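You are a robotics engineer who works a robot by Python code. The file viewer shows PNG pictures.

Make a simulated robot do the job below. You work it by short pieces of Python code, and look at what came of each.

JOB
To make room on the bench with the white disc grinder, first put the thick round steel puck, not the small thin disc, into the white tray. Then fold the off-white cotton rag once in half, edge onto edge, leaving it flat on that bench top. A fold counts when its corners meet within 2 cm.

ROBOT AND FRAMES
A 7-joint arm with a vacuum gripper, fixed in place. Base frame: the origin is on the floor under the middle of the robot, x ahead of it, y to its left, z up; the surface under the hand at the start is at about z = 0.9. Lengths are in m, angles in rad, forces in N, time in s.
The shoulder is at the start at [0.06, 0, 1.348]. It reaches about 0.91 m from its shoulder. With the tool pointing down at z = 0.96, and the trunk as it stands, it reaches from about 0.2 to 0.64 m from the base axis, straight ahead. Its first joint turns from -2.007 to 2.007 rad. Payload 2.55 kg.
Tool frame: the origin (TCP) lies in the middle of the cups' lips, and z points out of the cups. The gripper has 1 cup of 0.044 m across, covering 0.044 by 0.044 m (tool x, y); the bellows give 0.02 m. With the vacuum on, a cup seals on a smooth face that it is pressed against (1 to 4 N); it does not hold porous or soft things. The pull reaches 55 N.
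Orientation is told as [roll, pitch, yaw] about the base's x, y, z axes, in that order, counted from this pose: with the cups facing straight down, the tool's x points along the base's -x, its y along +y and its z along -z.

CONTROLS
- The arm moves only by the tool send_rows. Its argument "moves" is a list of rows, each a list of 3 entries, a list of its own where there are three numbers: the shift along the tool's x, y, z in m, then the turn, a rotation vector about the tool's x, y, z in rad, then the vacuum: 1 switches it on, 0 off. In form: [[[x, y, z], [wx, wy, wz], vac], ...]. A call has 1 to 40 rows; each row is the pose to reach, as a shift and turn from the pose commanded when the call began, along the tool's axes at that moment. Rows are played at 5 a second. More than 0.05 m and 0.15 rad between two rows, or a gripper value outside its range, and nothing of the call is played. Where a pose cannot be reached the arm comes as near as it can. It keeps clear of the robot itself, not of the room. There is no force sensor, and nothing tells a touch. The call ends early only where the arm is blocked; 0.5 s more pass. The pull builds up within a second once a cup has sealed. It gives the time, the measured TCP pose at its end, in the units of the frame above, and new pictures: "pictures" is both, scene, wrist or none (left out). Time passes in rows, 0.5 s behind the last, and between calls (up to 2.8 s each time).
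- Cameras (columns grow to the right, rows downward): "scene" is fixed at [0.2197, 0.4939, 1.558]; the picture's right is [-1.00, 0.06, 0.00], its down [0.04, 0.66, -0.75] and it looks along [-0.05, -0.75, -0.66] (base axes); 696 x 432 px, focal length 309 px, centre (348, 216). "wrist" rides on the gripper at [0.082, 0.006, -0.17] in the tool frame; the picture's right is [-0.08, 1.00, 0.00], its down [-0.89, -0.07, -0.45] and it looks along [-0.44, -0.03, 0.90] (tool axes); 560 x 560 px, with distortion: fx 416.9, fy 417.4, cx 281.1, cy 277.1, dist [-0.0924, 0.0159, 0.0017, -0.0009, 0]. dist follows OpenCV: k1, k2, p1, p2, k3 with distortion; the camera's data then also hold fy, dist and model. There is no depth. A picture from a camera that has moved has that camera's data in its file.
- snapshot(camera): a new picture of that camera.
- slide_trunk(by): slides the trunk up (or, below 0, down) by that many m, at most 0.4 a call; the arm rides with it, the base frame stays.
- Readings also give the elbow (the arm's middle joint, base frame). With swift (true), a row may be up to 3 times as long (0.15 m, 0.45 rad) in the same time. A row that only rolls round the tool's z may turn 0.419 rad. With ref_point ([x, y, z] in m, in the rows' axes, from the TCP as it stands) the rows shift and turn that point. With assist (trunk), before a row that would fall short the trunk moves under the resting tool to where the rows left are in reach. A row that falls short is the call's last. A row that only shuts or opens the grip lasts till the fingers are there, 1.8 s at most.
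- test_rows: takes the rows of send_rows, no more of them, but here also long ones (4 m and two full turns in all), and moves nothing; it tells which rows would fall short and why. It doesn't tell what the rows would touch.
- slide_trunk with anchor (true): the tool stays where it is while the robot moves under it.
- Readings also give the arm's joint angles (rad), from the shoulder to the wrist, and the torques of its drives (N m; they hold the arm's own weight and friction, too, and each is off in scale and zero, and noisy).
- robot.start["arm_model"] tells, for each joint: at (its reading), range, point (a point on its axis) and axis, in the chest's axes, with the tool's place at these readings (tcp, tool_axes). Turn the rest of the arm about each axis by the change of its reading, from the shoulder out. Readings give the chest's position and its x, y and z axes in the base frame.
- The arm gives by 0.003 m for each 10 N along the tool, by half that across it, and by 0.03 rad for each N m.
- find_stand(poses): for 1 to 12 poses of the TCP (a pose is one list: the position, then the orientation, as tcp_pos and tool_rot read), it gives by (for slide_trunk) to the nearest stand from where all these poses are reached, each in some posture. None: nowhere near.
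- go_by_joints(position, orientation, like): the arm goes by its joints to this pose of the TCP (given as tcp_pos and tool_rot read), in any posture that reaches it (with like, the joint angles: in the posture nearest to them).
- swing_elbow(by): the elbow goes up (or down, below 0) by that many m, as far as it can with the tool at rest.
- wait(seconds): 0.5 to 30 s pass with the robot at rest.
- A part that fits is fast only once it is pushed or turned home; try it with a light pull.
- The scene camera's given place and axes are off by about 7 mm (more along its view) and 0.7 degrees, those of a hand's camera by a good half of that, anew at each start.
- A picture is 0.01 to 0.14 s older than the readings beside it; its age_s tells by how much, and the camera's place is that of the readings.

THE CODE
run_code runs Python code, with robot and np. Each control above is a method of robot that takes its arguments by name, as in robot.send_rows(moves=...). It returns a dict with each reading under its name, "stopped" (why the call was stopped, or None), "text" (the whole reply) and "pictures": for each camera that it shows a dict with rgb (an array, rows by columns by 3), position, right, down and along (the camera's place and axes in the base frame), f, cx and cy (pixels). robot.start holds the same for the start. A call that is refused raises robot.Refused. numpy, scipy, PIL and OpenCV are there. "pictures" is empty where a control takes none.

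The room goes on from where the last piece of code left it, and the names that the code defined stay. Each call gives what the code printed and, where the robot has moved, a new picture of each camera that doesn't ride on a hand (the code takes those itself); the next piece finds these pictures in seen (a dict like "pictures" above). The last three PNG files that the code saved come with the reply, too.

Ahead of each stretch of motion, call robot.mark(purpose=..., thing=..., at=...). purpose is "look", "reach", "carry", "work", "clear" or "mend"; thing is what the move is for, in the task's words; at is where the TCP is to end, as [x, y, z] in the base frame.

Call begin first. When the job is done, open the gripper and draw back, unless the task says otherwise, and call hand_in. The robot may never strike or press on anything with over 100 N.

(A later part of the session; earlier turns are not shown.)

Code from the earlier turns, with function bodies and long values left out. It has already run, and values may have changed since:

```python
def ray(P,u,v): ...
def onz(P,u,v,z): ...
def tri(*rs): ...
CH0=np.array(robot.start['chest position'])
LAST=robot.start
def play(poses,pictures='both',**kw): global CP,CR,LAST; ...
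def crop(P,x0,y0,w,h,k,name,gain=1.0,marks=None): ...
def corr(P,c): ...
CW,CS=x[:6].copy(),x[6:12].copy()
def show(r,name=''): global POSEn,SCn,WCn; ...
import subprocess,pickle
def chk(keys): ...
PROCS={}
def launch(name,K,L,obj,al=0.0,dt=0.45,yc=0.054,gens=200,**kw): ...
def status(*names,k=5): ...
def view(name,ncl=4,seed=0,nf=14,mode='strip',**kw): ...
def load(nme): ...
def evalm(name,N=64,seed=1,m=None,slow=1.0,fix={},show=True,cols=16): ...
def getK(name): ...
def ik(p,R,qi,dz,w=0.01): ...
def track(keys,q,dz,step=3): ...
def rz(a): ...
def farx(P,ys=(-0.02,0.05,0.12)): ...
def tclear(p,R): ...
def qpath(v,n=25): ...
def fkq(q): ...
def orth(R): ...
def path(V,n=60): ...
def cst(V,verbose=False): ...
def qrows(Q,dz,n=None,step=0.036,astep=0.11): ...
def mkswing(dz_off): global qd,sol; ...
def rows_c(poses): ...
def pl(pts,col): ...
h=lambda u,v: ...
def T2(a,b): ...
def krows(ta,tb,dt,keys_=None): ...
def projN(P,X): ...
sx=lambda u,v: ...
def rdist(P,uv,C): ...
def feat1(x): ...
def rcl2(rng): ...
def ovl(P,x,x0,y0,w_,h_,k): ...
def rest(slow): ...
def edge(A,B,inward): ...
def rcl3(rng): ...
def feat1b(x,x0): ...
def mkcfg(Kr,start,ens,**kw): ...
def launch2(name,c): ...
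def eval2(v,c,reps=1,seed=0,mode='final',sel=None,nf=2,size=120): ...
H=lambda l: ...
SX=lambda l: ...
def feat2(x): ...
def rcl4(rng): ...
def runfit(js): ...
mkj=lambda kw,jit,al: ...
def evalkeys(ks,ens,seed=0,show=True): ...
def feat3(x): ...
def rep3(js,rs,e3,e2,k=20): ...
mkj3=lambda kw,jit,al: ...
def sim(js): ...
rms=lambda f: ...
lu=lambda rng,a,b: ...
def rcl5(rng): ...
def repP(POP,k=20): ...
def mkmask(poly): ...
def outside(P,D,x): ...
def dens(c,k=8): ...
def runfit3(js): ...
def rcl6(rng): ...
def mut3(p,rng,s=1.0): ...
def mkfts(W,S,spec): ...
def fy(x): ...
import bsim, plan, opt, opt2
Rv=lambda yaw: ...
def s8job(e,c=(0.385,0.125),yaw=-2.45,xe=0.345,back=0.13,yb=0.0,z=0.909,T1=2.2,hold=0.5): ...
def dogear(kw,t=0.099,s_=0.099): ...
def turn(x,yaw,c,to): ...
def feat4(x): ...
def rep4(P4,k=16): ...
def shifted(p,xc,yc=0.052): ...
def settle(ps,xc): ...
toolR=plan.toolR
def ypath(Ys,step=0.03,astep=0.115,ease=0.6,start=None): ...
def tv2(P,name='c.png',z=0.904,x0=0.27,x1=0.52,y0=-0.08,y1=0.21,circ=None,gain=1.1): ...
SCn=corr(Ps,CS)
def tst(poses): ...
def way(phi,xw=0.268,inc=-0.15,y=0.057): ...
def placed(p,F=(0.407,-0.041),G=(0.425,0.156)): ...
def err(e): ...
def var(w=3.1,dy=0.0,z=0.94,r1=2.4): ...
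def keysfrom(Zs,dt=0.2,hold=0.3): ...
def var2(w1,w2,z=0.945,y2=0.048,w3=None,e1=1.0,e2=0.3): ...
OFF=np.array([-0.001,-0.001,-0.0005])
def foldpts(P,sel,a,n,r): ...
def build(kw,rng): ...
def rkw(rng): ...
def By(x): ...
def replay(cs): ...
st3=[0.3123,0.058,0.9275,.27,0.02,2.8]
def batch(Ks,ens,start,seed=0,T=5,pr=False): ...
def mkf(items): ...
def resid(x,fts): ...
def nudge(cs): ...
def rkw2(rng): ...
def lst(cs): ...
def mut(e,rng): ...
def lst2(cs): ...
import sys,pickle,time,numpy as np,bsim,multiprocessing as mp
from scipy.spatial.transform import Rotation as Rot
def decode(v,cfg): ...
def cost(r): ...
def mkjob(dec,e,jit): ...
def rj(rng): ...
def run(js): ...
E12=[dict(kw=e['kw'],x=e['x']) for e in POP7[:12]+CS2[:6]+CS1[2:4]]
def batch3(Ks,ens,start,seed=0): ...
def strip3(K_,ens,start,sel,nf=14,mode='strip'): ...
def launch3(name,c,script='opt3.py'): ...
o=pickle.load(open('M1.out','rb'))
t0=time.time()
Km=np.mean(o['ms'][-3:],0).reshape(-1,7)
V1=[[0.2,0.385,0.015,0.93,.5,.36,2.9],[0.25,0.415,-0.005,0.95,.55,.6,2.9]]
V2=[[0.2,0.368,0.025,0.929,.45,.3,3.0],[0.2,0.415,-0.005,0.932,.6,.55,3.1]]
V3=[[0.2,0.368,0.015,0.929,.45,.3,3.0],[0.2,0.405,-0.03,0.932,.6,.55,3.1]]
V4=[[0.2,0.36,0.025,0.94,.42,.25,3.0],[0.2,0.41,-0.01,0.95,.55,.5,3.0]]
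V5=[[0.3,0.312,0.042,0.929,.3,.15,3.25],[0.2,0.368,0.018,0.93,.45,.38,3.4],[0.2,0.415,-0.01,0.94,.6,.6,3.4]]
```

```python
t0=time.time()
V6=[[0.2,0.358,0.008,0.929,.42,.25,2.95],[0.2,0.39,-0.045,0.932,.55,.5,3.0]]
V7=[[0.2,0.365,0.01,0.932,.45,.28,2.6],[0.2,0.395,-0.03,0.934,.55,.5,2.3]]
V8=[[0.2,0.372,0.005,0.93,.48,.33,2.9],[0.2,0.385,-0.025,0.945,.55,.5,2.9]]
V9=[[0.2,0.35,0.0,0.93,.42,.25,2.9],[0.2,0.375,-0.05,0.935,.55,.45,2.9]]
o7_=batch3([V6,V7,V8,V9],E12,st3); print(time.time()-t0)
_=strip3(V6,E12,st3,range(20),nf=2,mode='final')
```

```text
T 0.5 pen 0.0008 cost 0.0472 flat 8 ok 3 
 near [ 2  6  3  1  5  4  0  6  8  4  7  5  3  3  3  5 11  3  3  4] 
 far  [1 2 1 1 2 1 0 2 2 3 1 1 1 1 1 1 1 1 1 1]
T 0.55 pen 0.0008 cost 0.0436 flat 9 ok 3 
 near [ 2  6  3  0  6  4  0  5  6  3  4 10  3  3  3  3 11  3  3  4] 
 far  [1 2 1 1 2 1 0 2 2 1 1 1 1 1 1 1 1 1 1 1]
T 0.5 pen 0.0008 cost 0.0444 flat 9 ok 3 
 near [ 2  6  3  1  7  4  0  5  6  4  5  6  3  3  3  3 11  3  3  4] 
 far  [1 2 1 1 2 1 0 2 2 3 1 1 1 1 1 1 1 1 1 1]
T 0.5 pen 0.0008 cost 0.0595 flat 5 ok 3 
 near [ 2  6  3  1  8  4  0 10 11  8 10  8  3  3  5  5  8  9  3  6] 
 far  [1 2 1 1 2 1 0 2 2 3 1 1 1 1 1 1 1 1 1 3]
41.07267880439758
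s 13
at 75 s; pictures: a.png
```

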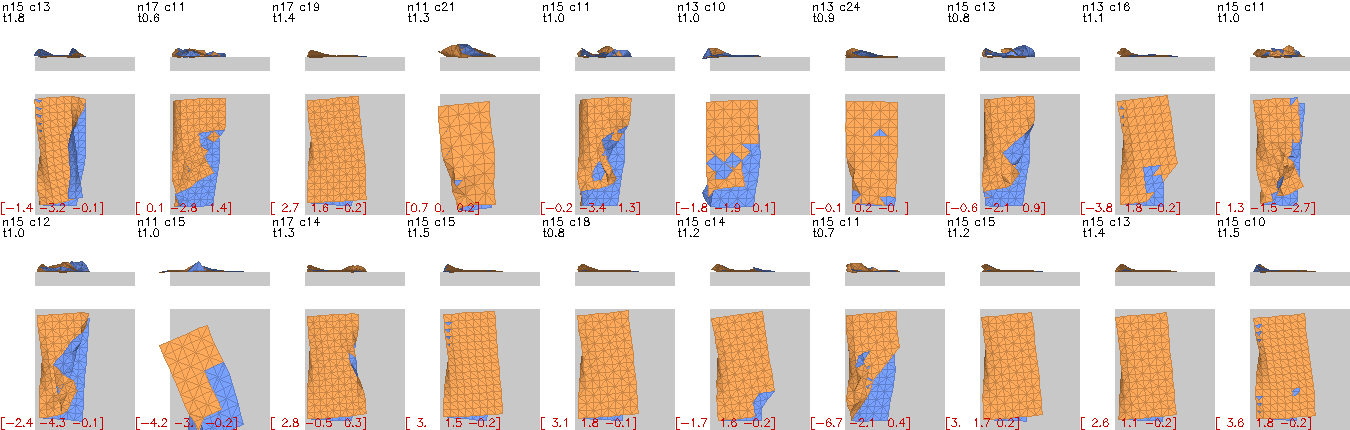

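```python
print(plan.PT.round(3) if hasattr(plan,'PT') else opt.PT.round(3))
def partclear(Y):
    P=Y[:,:3]; R=opt.toolRv(Y[:,3:]); PTs=plan.PT; q=P[:,None]+np.einsum('tij,kj->tki',R,PTs[:,:3])
    d=plan.box(q,[0.318,-1,0.872],[2,1,0.9])-PTs[:,3]; return d
for V in ([[0.368,0.014,0.931,.45,.3,2.8],[0.402,-0.028,0.934,.58,.54,2.7]],[[0.366,0.014,0.931,.5,.33,2.75],[0.402,-0.028,0.935,.65,.6,2.6]]):
    K_=np.array([st3]+V); Y=np.stack([np.interp(np.linspace(0,2,21),[0,1,2],K_[:,i]) for i in range(6)],1)
    d=partclear(Y); print(d.min(0).round(3)); print(plan.clear(Y[:,:3],opt.toolRv(Y[:,3:])).round(3))
    Rk=Rot.from_matrix(opt.toolRv(K_[:,3:])); print((Rk[:-1].inv()*Rk[1:]).magnitude())
    rows=[(np.array(v[:3])+OFF,toolR(*v[3:]),0) for v in V]; print(tst(rows))
    q=np.array(LAST['joint angles']); dz=LAST['chest position'][2]-CH0[2]
    for p,R,_ in rows: q,e=ik(p,R,q,dz); print(q.round(2),round(e,4))
```

```text
[[ 0.022  0.     0.     0.002]
 [ 0.02   0.008  0.     0.002]
 [ 0.016  0.016  0.     0.002]
 [ 0.008  0.02   0.     0.002]
 [ 0.     0.022  0.     0.002]
 [-0.008  0.02   0.     0.002]
 [-0.016  0.016  0.     0.002]
 [-0.02   0.008  0.     0.002]
 [-0.022  0.     0.     0.002]
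 [-0.02  -0.008  0.     0.002]
 [-0.016 -0.016  0.     0.002]
 [-0.008 -0.02   0.     0.002]
 [-0.    -0.022  0.     0.002]
 [ 0.008 -0.02   0.     0.002]
 [ 0.016 -0.016  0.     0.002]
 [ 0.02  -0.008  0.     0.002]
 [ 0.022  0.    -0.008  0.002]
 [ 0.02   0.008 -0.008  0.002]
 [ 0.016  0.016 -0.008  0.002]
 [ 0.008  0.02  -0.008  0.002]
 [ 0.     0.022 -0.008  0.002]
 [-0.008  0.02  -0.008  0.002]
 [-0.016  0.016 -0.008  0.002]
 [-0.02   0.008 -0.008  0.002]
 [-0.022  0.    -0.008  0.002]
 [-0.02  -0.008 -0.008  0.002]
 [-0.016 -0.016 -0.008  0.002]
 [-0.008 -0.02  -0.008  0.002]
 [-0.    -0.022 -0.008  0.002]
 [ 0.008 -0.02  -0.008  0.002]
 [ 0.016 -0.016 -0.008  0.002]
 [ 0.02  -0.008 -0.008  0.002]
 [ 0.     0.    -0.03   0.011]
 [ 0.     0.    -0.05   0.011]
 [ 0.     0.    -0.07   0.011]
 [ 0.     0.    -0.09   0.011]
 [ 0.     0.    -0.11   0.011]
 [ 0.     0.    -0.13   0.011]
 [ 0.027  0.    -0.138  0.004]
 [ 0.025  0.01  -0.138  0.004]
 [ 0.019  0.019 -0.138  0.004]
 [ 0.01   0.025 -0.138  0.004]
 [ 0.     0.027 -0.138  0.004]
 [-0.01   0.025 -0.138  0.004]
 [-0.019  0.019 -0.138  0.004]
 [-0.025  0.01  -0.138  0.004]
 [-0.027  0.    -0.138  0.004]
 [-0.025 -0.01  -0.138  0.004]
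 [-0.019 -0.019 -0.138  0.004]
 [-0.01  -0.025 -0.138  0.004]
 [-0.    -0.027 -0.138  0.004]
 [ 0.01  -0.025 -0.138  0.004]
 [ 0.019 -0.019 -0.138  0.004]
 [ 0.025 -0.01  -0.138  0.004]
 [ 0.039  0.    -0.18   0.005]
 [ 0.036  0.015 -0.18   0.005]
 [ 0.028  0.028 -0.18   0.005]
 [ 0.015  0.036 -0.18   0.005]
 [ 0.     0.039 -0.18   0.005]
 [-0.015  0.036 -0.18   0.005]
 [-0.028  0.028 -0.18   0.005]
 [-0.036  0.015 -0.18   0.005]
 [-0.039  0.    -0.18   0.005]
 [-0.036 -0.015 -0.18   0.005]
 [-0.028 -0.028 -0.18   0.005]
 [-0.015 -0.036 -0.18   0.005]
 [-0.    -0.039 -0.18   0.005]
 [ 0.015 -0.036 -0.18   0.005]
 [ 0.028 -0.028 -0.18   0.005]
 [ 0.036 -0.015 -0.18   0.005]
 [ 0.     0.    -0.23   0.046]
 [ 0.     0.    -0.273  0.064]
 [-0.058 -0.016 -0.14   0.005]
 [-0.058 -0.016 -0.19   0.005]
 [-0.058  0.016 -0.14   0.005]
 [-0.058  0.016 -0.19   0.005]
 [ 0.088  0.006 -0.178  0.032]
 [ 0.055  0.    -0.19   0.016]
 [ 0.    -0.03  -0.13   0.008]]
[0.006 0.011 0.018 0.026 0.034 0.041 0.046 0.048 0.046 0.042 0.035 0.027 0.018 0.011 0.006 0.004 0.007 0.012 0.019 0.027 0.036 0.043 0.047 0.048 0.046 0.042
 0.035 0.027 0.018 0.011 0.006 0.004 0.02  0.022 0.026 0.03  0.035 0.039 0.04  0.05  0.059 0.067 0.073 0.074 0.073 0.068 0.061 0.052 0.042 0.032 0.024 0.022
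 0.025 0.032 0.054 0.068 0.08  0.09  0.094 0.095 0.091 0.084 0.074 0.061 0.047 0.032 0.021 0.021 0.029 0.04  0.028 0.021 0.075 0.079 0.093 0.1   0.034 0.047
 0.016]
[0.005 0.004 0.004 0.005 0.005 0.006 0.006 0.006 0.007 0.007 0.008 0.008 0.009 0.009 0.01  0.01  0.011 0.011 0.012 0.013 0.013]
[0.333 0.308]
every row is in reach
[ 0.85  0.85  0.23  2.11 -1.96 -1.25  0.3 ] 0.0001
[ 0.81  0.68  0.16  2.2  -1.86 -1.06  0.57] 0.0001
[0.006 0.011 0.018 0.027 0.035 0.042 0.046 0.048 0.046 0.042 0.035 0.027 0.018 0.011 0.006 0.004 0.007 0.012 0.02  0.028 0.036 0.043 0.047 0.048 0.046 0.042
 0.035 0.027 0.018 0.011 0.006 0.005 0.02  0.023 0.027 0.031 0.035 0.039 0.045 0.055 0.063 0.07  0.074 0.074 0.073 0.068 0.061 0.052 0.042 0.032 0.024 0.022
 0.027 0.035 0.06  0.073 0.084 0.091 0.094 0.095 0.091 0.084 0.074 0.061 0.047 0.032 0.021 0.021 0.032 0.045 0.028 0.021 0.075 0.079 0.093 0.1   0.049 0.056
 0.016]
[0.005 0.004 0.004 0.005 0.005 0.006 0.006 0.007 0.007 0.008 0.008 0.009 0.009 0.01  0.011 0.011 0.012 0.013 0.014 0.014 0.015]
[0.394 0.371]
every row is in reach
[ 0.87  0.82  0.23  2.17 -1.91 -1.21  0.32] 0.0001
[ 0.79  0.61  0.15  2.28 -1.78 -0.99  0.66] 0.0001
at 75 s; pictures: scene
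```

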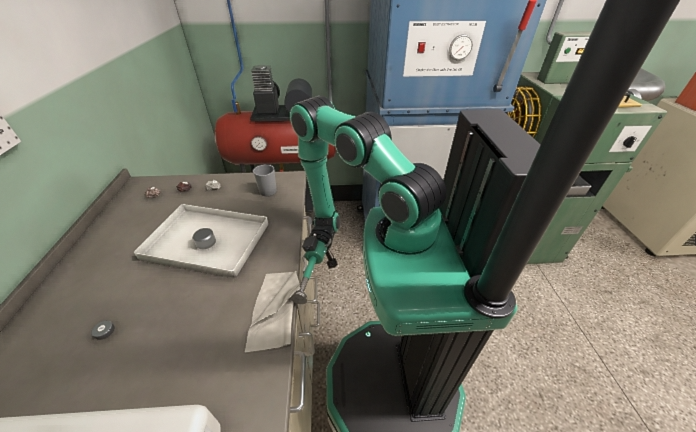

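```python
V=[[0.368,0.014,0.931,.47,.31,2.8],[0.403,-0.028,0.934,.6,.55,2.7]]
rows=[(np.array(v[:3])+OFF,toolR(*v[3:]),0) for v in V]; t_=tst(rows); print(t_)
if t_.startswith('every'):
    robot.mark(purpose='work',thing='cotton rag (fold the corner over)',at=[0.403,-0.028,0.934])
    r=play(rows,swift=True); show(r); tv2(SCn)
```

```text
every row is in reach
stopped None [] t 75.5 tcp [0.3981, -0.0271, 0.9378] cmd [ 0.402 -0.029  0.934] rot [0.607, -0.878, 0.236] cmd [ 0.609 -0.88   0.236]
 q [0.817, 0.639, 0.173, 2.224, -1.847, -1.045, 0.562] tau [0.09, -11.07, -6.05, -1.92, 0.09, -0.89, -0.14] chest [0.0006, 0.0008, 1.1825]
at 75 s; pictures: scene, a.png, b.png, c.png
```

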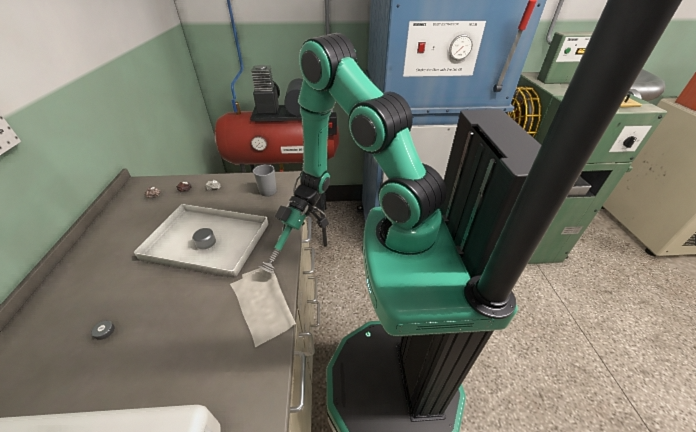

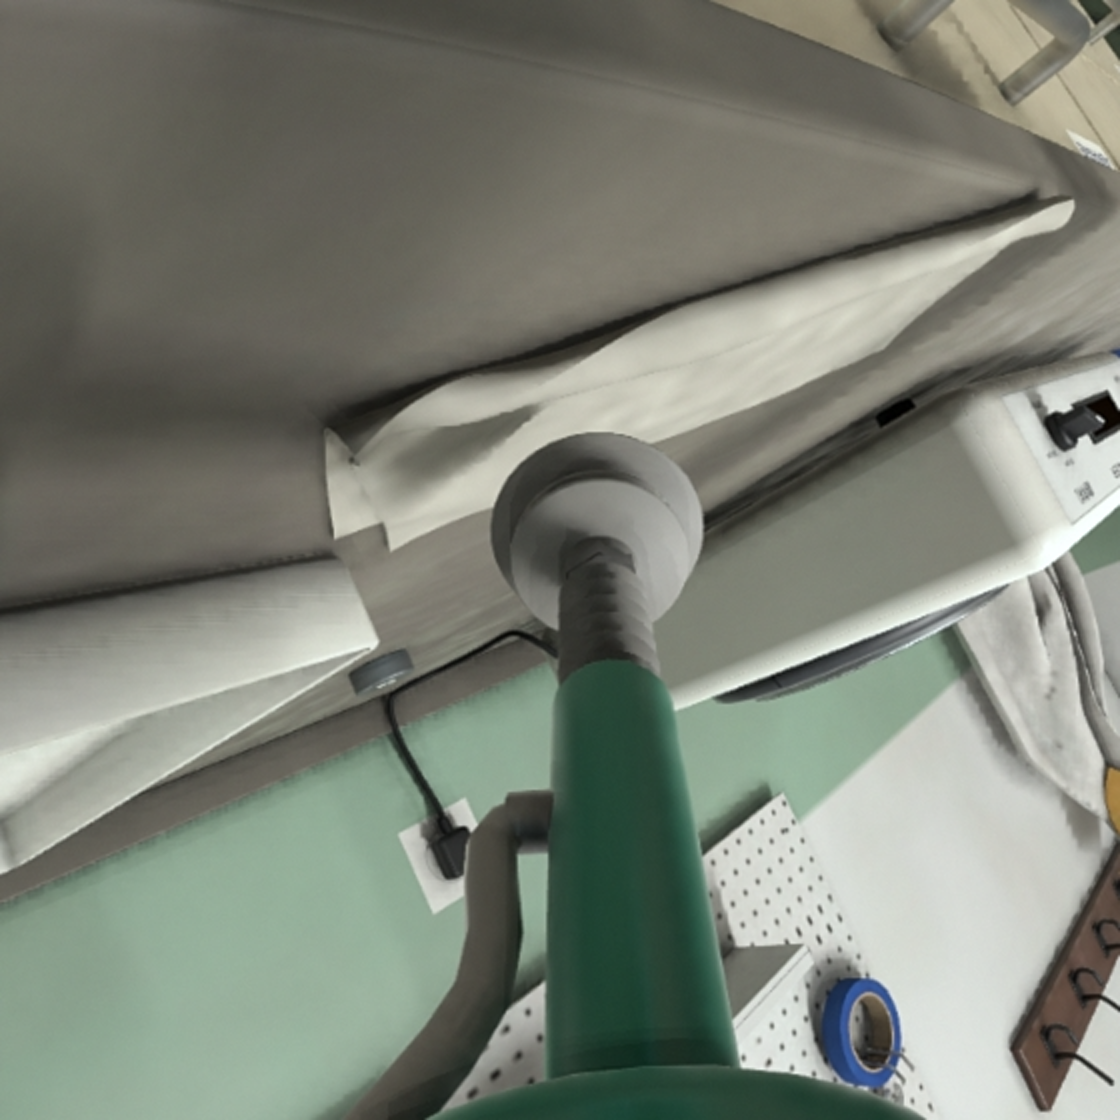

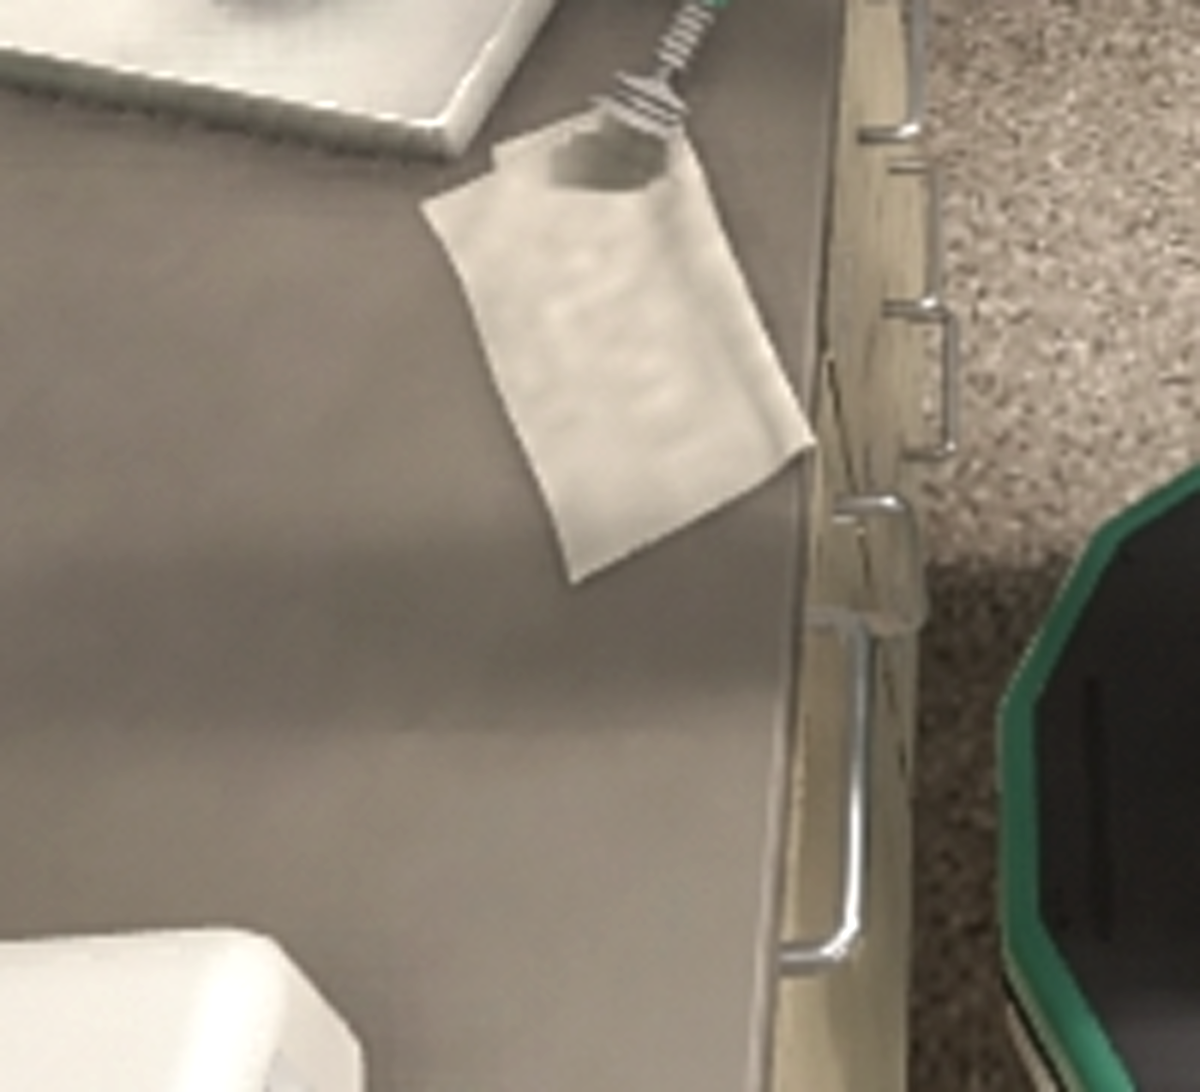

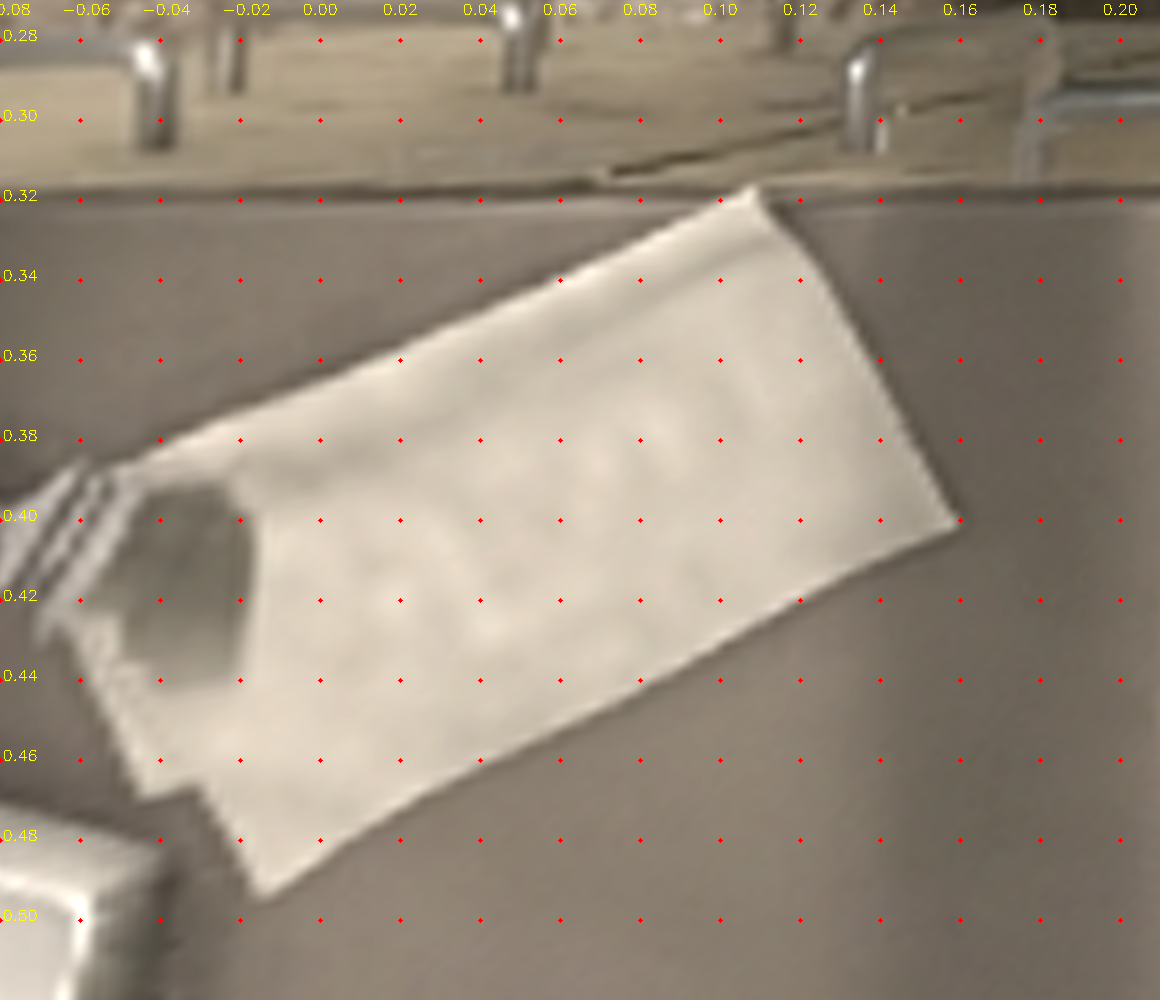

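```python
rw_=robot.snapshot(camera='wrist'); rs2=robot.snapshot(camera='scene'); SCn=corr(rs2['pictures']['scene'],CS)
print(rw_['pictures']['wrist']['position'],LAST['pictures']['wrist']['position'])
crop(SCn,160,250,200,182,6,'b.png',1.1); crop(WCn,150,170,160,120,8,'a.png',1.2); tv2(SCn,z=0.902,x0=0.29,x1=0.54,y0=-0.1,y1=0.19)
for n,s1,w1 in [('F',(494,146),(333,540)),('C',(420,206),(390,550)),('T',(573,585),(885,348)),('far crease',(815,441),(1073,205))]:
    print(n,onz(SCn,*sx(*s1),0.902).round(4),onz(WCn,*h(*w1),0.902).round(4),tri(ray(WCn,*h(*w1)),ray(SCn,*sx(*s1))))
print('near crease',onz(WCn,*h(326,428),0.902).round(4))
```

```text
[ 0.26  -0.157  0.965] [ 0.261 -0.156  0.965]
F [ 0.469 -0.046  0.902] [ 0.471 -0.045  0.902] (array([ 0.469, -0.046,  0.902]), [np.float64(0.0002), np.float64(0.0002)])
C [ 0.495 -0.015  0.902] [ 0.497 -0.014  0.902] (array([ 0.495, -0.015,  0.902]), [np.float64(0.0002), np.float64(0.0002)])
T [0.401 0.159 0.902] [0.403 0.167 0.902] (array([0.401, 0.16 , 0.903]), [np.float64(0.0003), np.float64(0.0003)])
far crease [0.317 0.107 0.902] [0.32  0.143 0.902] (array([0.316, 0.111, 0.909]), [np.float64(0.0006), np.float64(0.0006)])
near crease [ 0.402 -0.075  0.902]
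at 76 s; pictures: b.png, a.png, c.png
```

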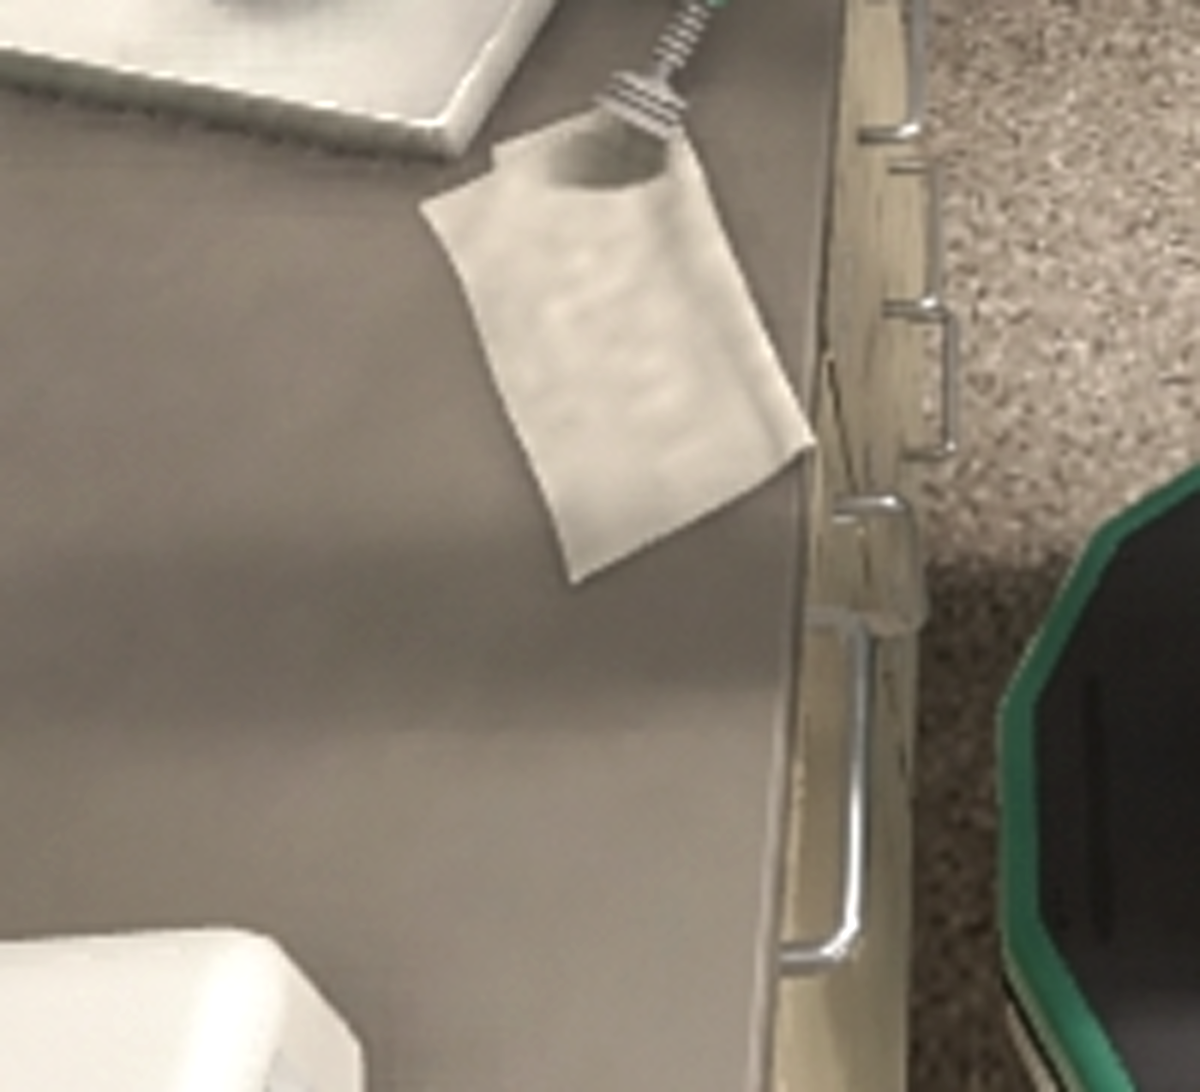

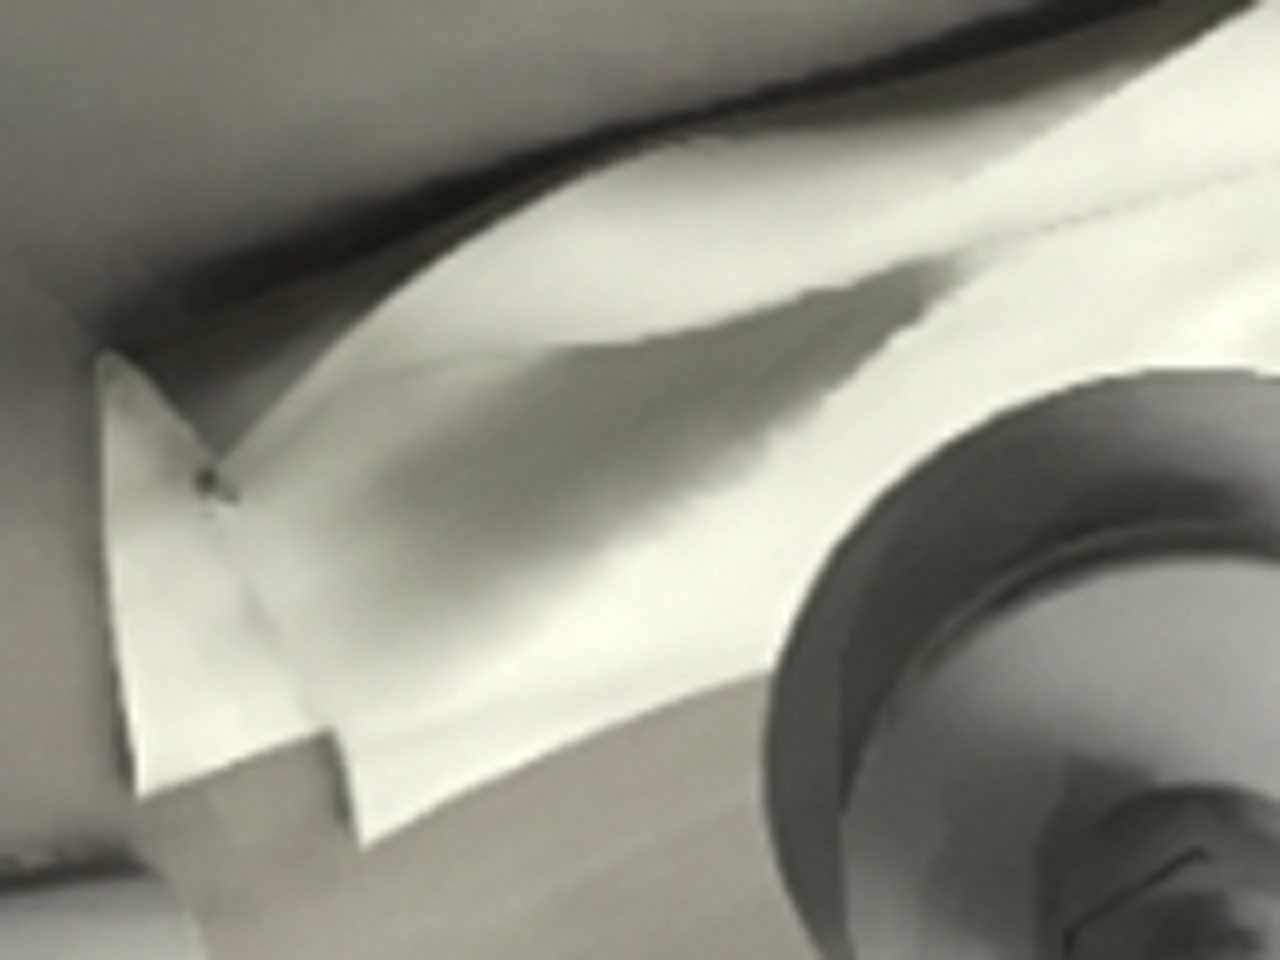

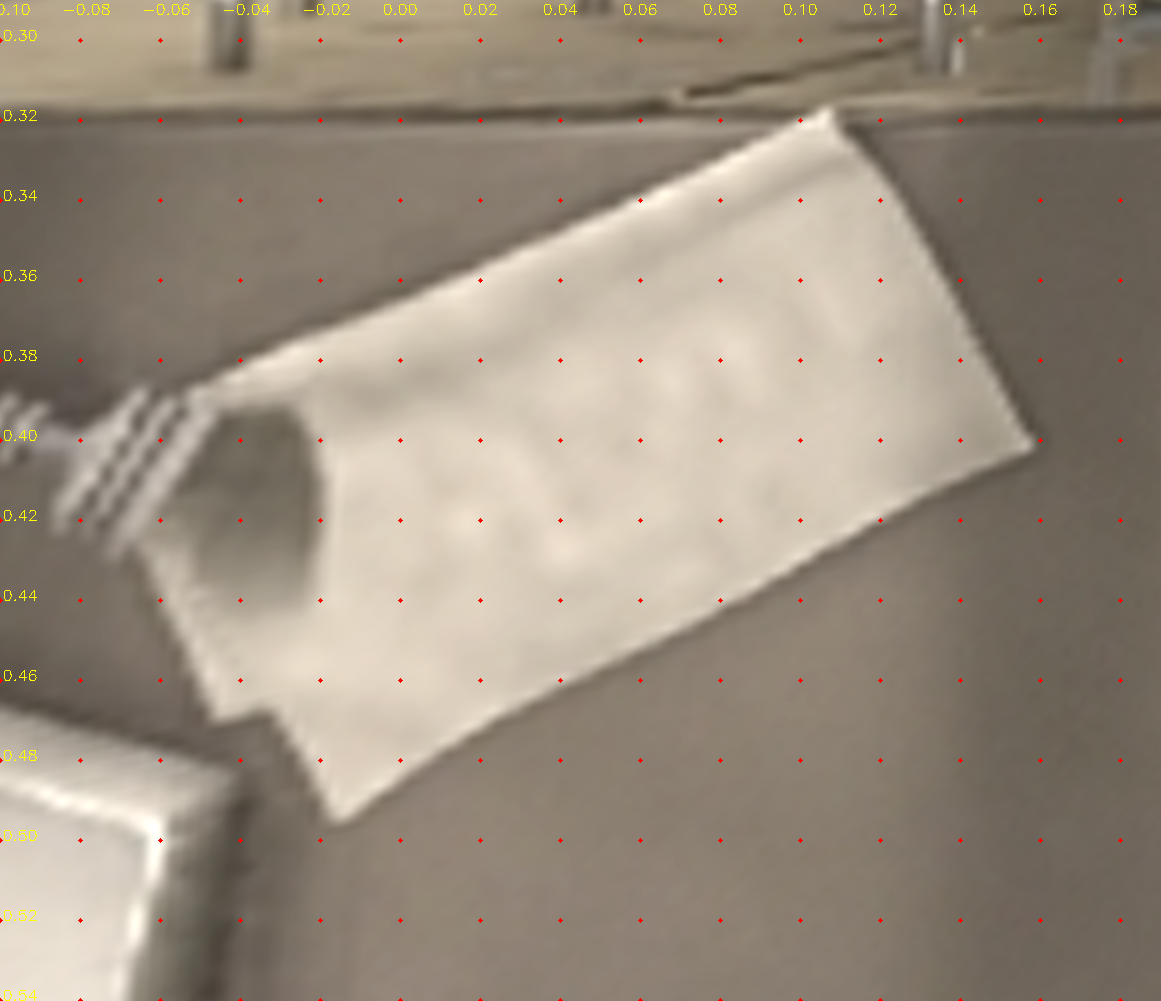

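```python
Ycur=[0.403,-0.028,0.934,.6,.55,2.7]
pin0=np.array([0.42,0.0]); piv=np.array([0.316,0.111])
def rot2(p,c,a): d=p-c; return c+np.array([np.cos(a)*d[0]-np.sin(a)*d[1],np.sin(a)*d[0]+np.cos(a)*d[1]])
Ys=[Ycur,[0.412,-0.014,0.94,.4,.98,2.45],[0.42,0.0,0.922,.15,1.39,2.2],[0.42,0.0,0.896,.15,1.39,2.2]]
rwA,Z=ypath(Ys,step=0.014,astep=0.13,ease=0.5); print(Z.round(3))
rwB=[]
for a in (-0.04,-0.095,-0.145,-0.175):
    p=rot2(pin0,piv,a); rwB.append((np.r_[p,0.896],toolR(.15-a,1.39,2.2),0))
q=np.array(LAST['joint angles']); dz=LAST['chest position'][2]-CH0[2]
for p,R,_ in rwA+rwB: q,e=ik(p,R,q,dz); print(q.round(2),round(e,4))
print(tst(rwA+rwB))
```

```text
[[ 0.404 -0.026  0.936  0.576  0.61   2.666]
 [ 0.406 -0.023  0.938  0.542  0.691  2.619]
 [ 0.408 -0.02   0.94   0.496  0.79   2.562]
 [ 0.41  -0.017  0.94   0.44   0.903  2.496]
 [ 0.413 -0.012  0.94   0.375  1.025  2.423]
 [ 0.415 -0.008  0.937  0.3    1.151  2.346]
 [ 0.418 -0.004  0.933  0.222  1.277  2.269]
 [ 0.42  -0.     0.924  0.153  1.386  2.203]
 [ 0.42   0.     0.913  0.15   1.39   2.2  ]
 [ 0.42   0.     0.903  0.15   1.39   2.2  ]
 [ 0.42   0.     0.896  0.15   1.39   2.2  ]]
[ 0.76  0.61  0.15  2.22 -1.86 -1.    0.66] 0.0
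[ 0.71  0.57  0.12  2.24 -1.9  -0.93  0.78] 0.0
[ 0.63  0.52  0.08  2.26 -1.96 -0.86  0.95] 0.0
[ 0.55  0.49  0.04  2.26 -2.07 -0.78  1.16] 0.0001
[ 0.45  0.46  0.    2.26 -2.21 -0.7   1.4 ] 0.0001
[ 0.34  0.46 -0.03  2.24 -2.38 -0.63  1.67] 0.0001
[ 0.23  0.46 -0.06  2.23 -2.59 -0.58  1.96] 0.0001
[ 0.14  0.48 -0.06  2.21 -2.78 -0.54  2.21] 0.0001
[ 0.14  0.51 -0.05  2.2  -2.77 -0.51  2.2 ] 0.0
[ 0.14  0.53 -0.04  2.2  -2.75 -0.49  2.17] 0.0
[ 0.14  0.55 -0.03  2.19 -2.73 -0.47  2.16] 0.0
[ 0.15  0.54 -0.03  2.21 -2.72 -0.45  2.17] 0.0
[ 0.17  0.52 -0.02  2.24 -2.7  -0.43  2.19] 0.0
[ 0.18  0.5  -0.02  2.26 -2.68 -0.41  2.2 ] 0.0
[ 0.19  0.49 -0.01  2.28 -2.67 -0.4   2.21] 0.0
every row is in reach
at 76 s; pictures: scene
```

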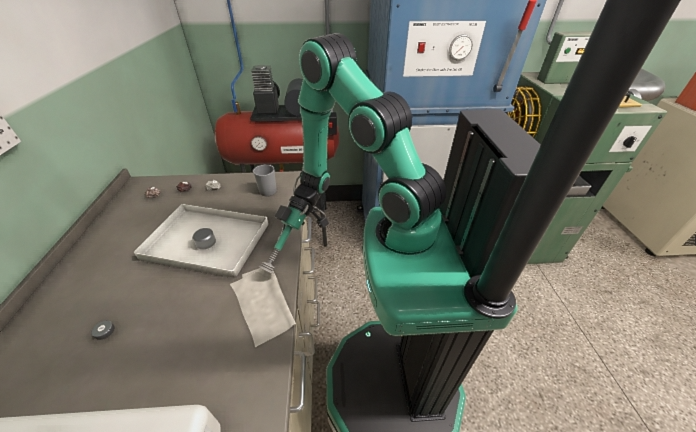

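```python
OFF=np.array([-0.001,-0.0005,0.0])
Ys=[Ycur,[0.412,-0.014,0.94,.35,.98,2.45],[0.42,0.0,0.922,.05,1.37,2.2],[0.42,0.0,0.896,.05,1.37,2.2]]
rwA,Z=ypath(Ys,step=0.014,astep=0.125,ease=0.5)
rwB=[(np.r_[rot2(pin0,piv,a),0.896],toolR(.05-a,1.37,2.2),0) for a in (-0.03,-0.08,-0.13,-0.165,-0.175)]
rowsA=[(p+OFF,R,0) for p,R,_ in rwA]; rowsB=[(p+OFF,R,0) for p,R,_ in rwB]
t_=tst(rowsA+rowsB); print(t_)
if t_.startswith('every'):
    robot.mark(purpose='reach',thing='top layer of the cotton rag',at=[0.42,0.0,0.896])
    r=play(rowsA); show(r); WCp,SCp=WCn,SCn; tv2(WCn,z=0.902,x0=0.29,x1=0.54,y0=-0.1,y1=0.19)
```

```text
every row is in reach
stopped None [] t 78.2 tcp [0.4201, 0.0029, 0.8974] cmd [ 0.419 -0.001  0.896] rot [0.159, -0.118, 0.571] cmd [ 0.163 -0.118  0.57 ]
 q [0.147, 0.546, -0.024, 2.171, -2.721, -0.501, 2.039] tau [0.04, -11.87, -6.19, -2.85, 0.25, -0.11, -0.15] chest [0.001, 0.0012, 1.1826]
at 78 s; pictures: scene, a.png, b.png, c.png
```

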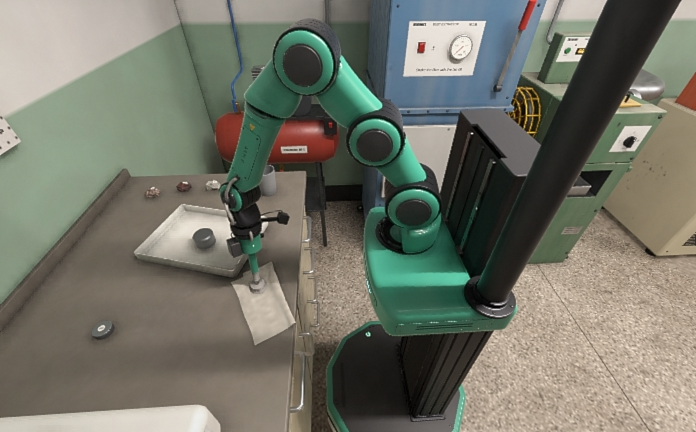

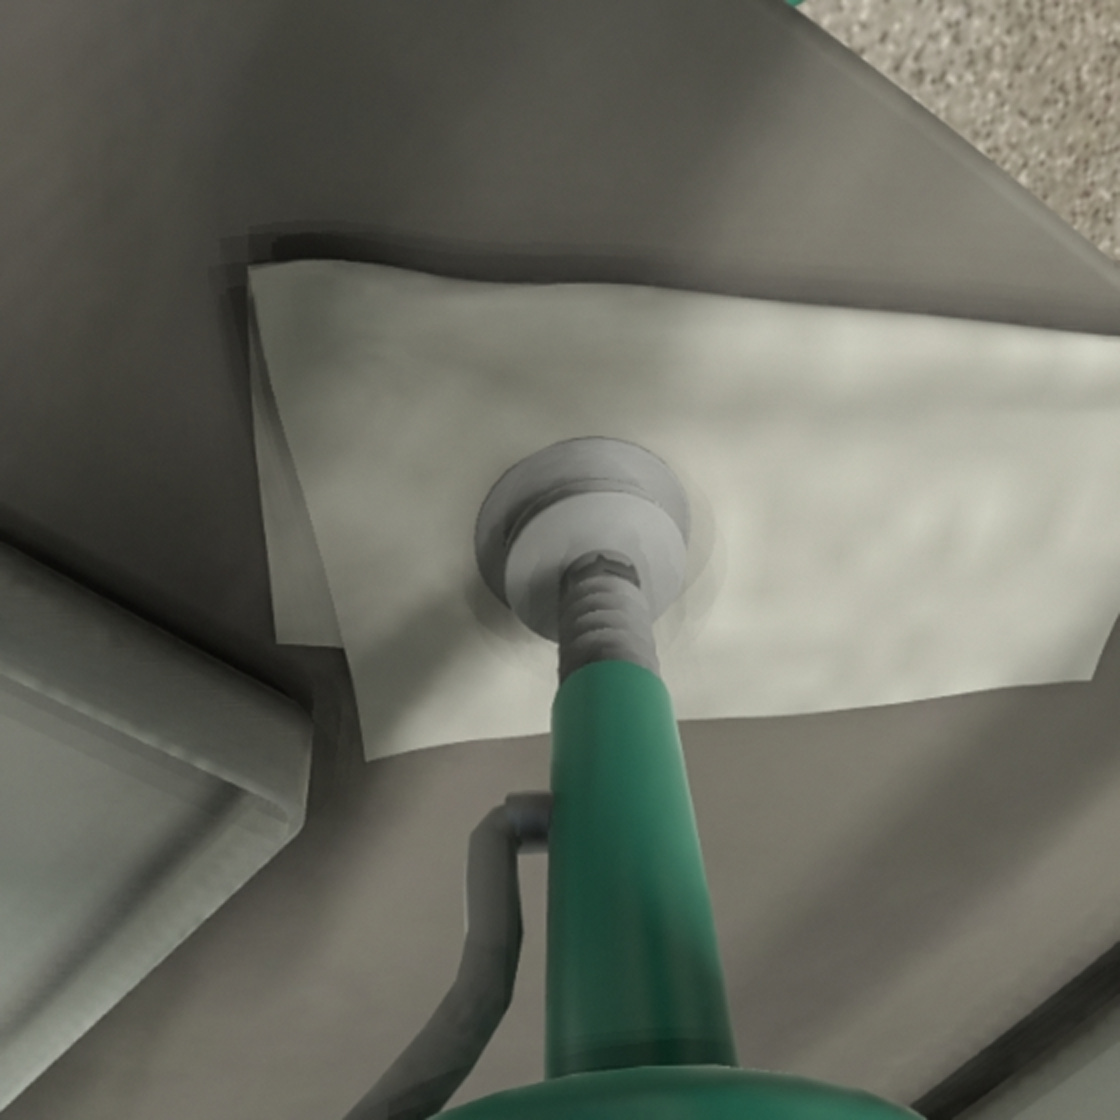

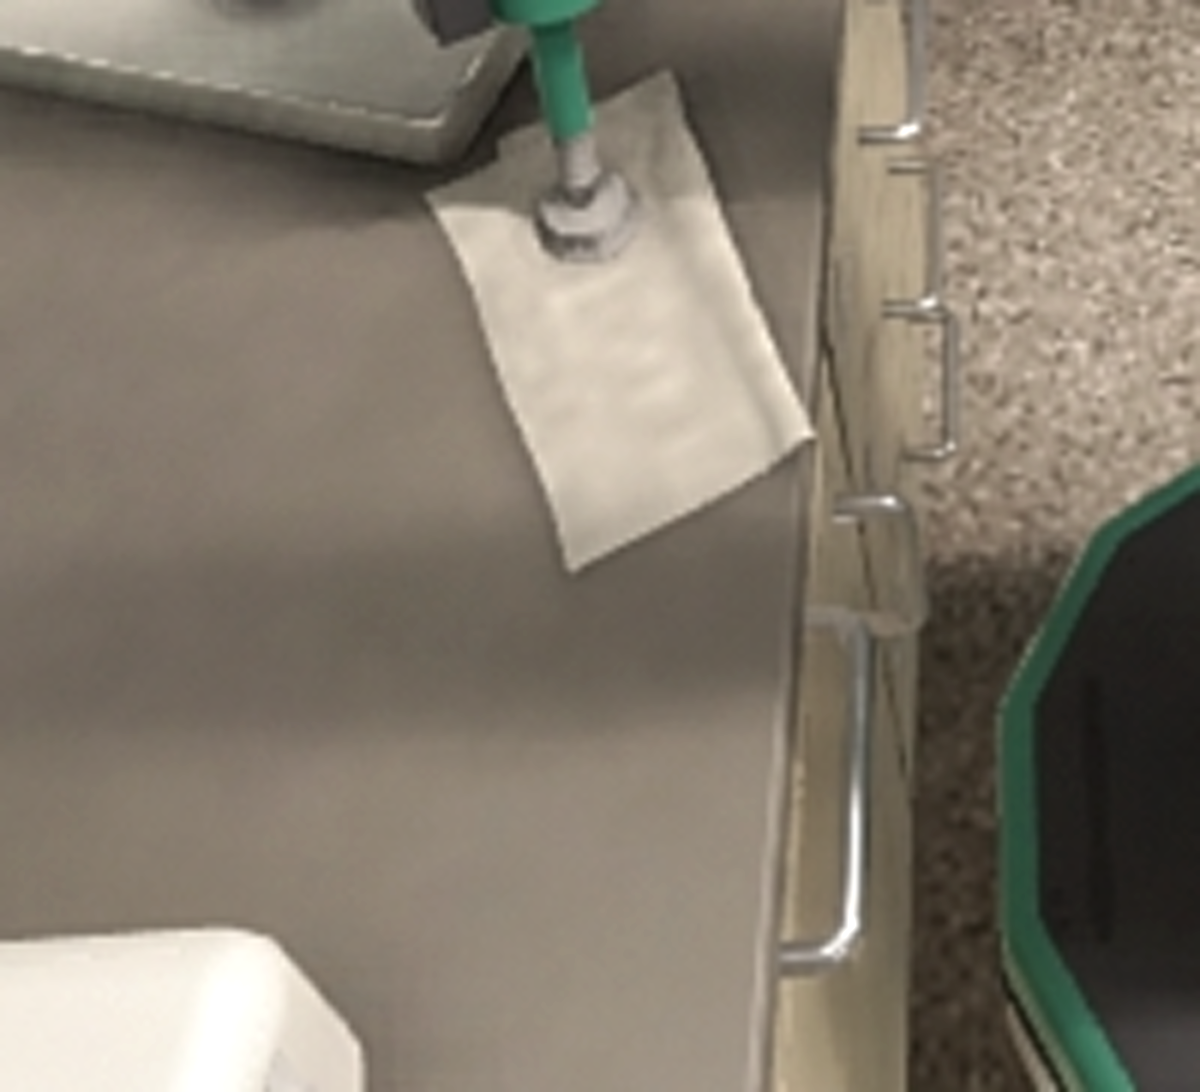

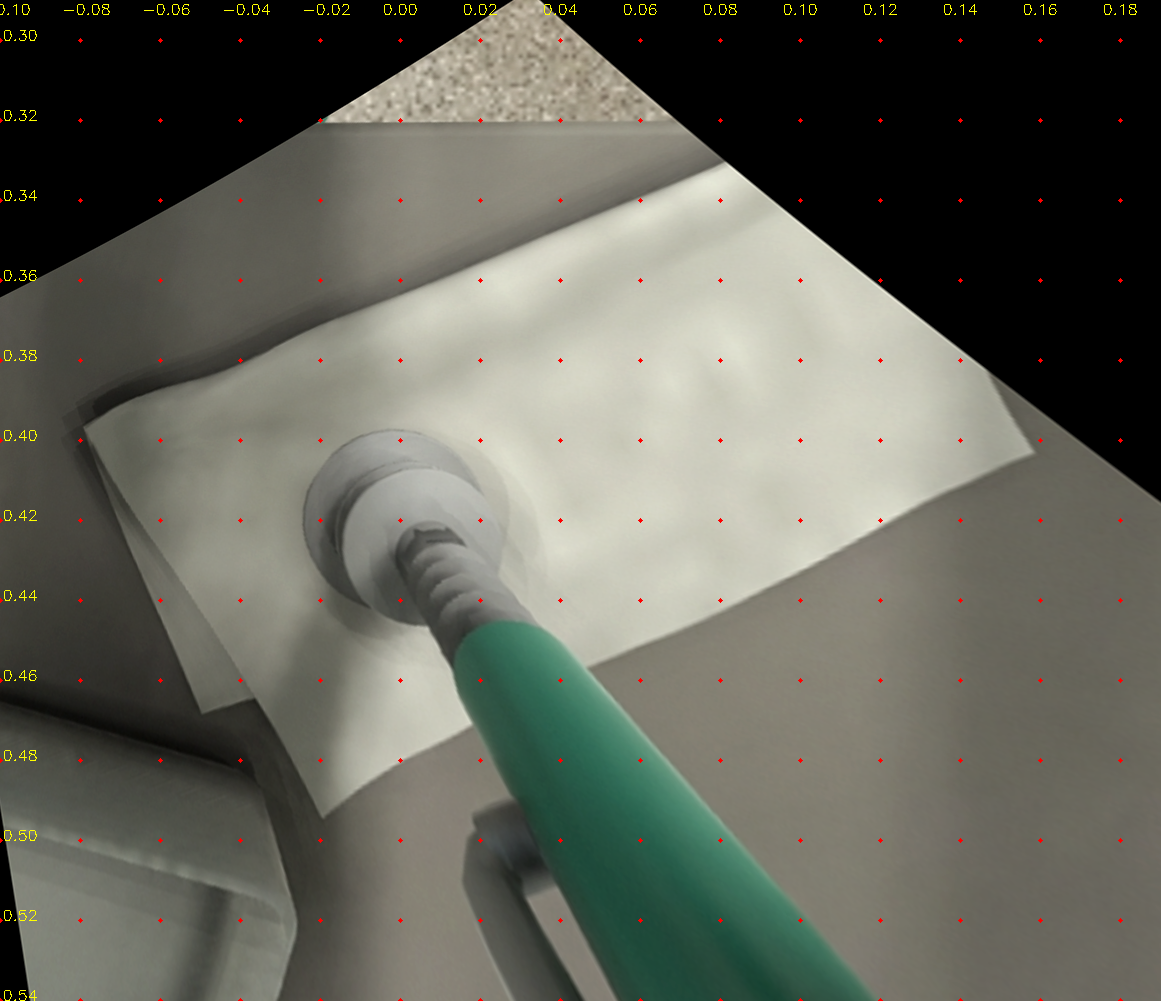

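```python
def meas(pts,z=0.902):
    out={}
    for n,uv in pts.items(): out[n]=onz(WCn,*h(*uv),z)[:2]; print(n,out[n].round(4))
    return out
m0=meas(dict(F=(276,643),C=(366,761),T=(1091,680)))
print('gap',np.linalg.norm(m0['C']-m0['F']))
rwB=[(np.r_[pin0+f*np.array([-0.012,-0.001]),0.896],toolR(.05+0.18*f,1.37,2.2),0) for f in (0.2,0.55,0.85,1)]
rowsB=[(p+OFF,R,0) for p,R,_ in rwB]
robot.mark(purpose='work',thing='cotton rag (square the top layer)',at=[0.408,-0.001,0.896])
r=play(rowsB); show(r); tv2(WCn,z=0.902,x0=0.29,x1=0.54,y0=-0.1,y1=0.19)
```

```text
F [ 0.468 -0.05 ]
C [ 0.494 -0.019]
T [0.403 0.159]
gap 0.039936503007525846
stopped None [] t 79.3 tcp [0.4083, -0.0, 0.8964] cmd [ 0.407 -0.002  0.896] rot [0.161, -0.116, 0.392] cmd [ 0.163 -0.118  0.39 ]
 q [0.155, 0.504, -0.005, 2.236, -2.656, -0.435, 2.14] tau [-0.1, -10.84, -6.14, -2.94, 0.01, -0.2, -0.06] chest [-0.0001, 0.0015, 1.1822]
at 79 s; pictures: scene, a.png, b.png, c.png
```

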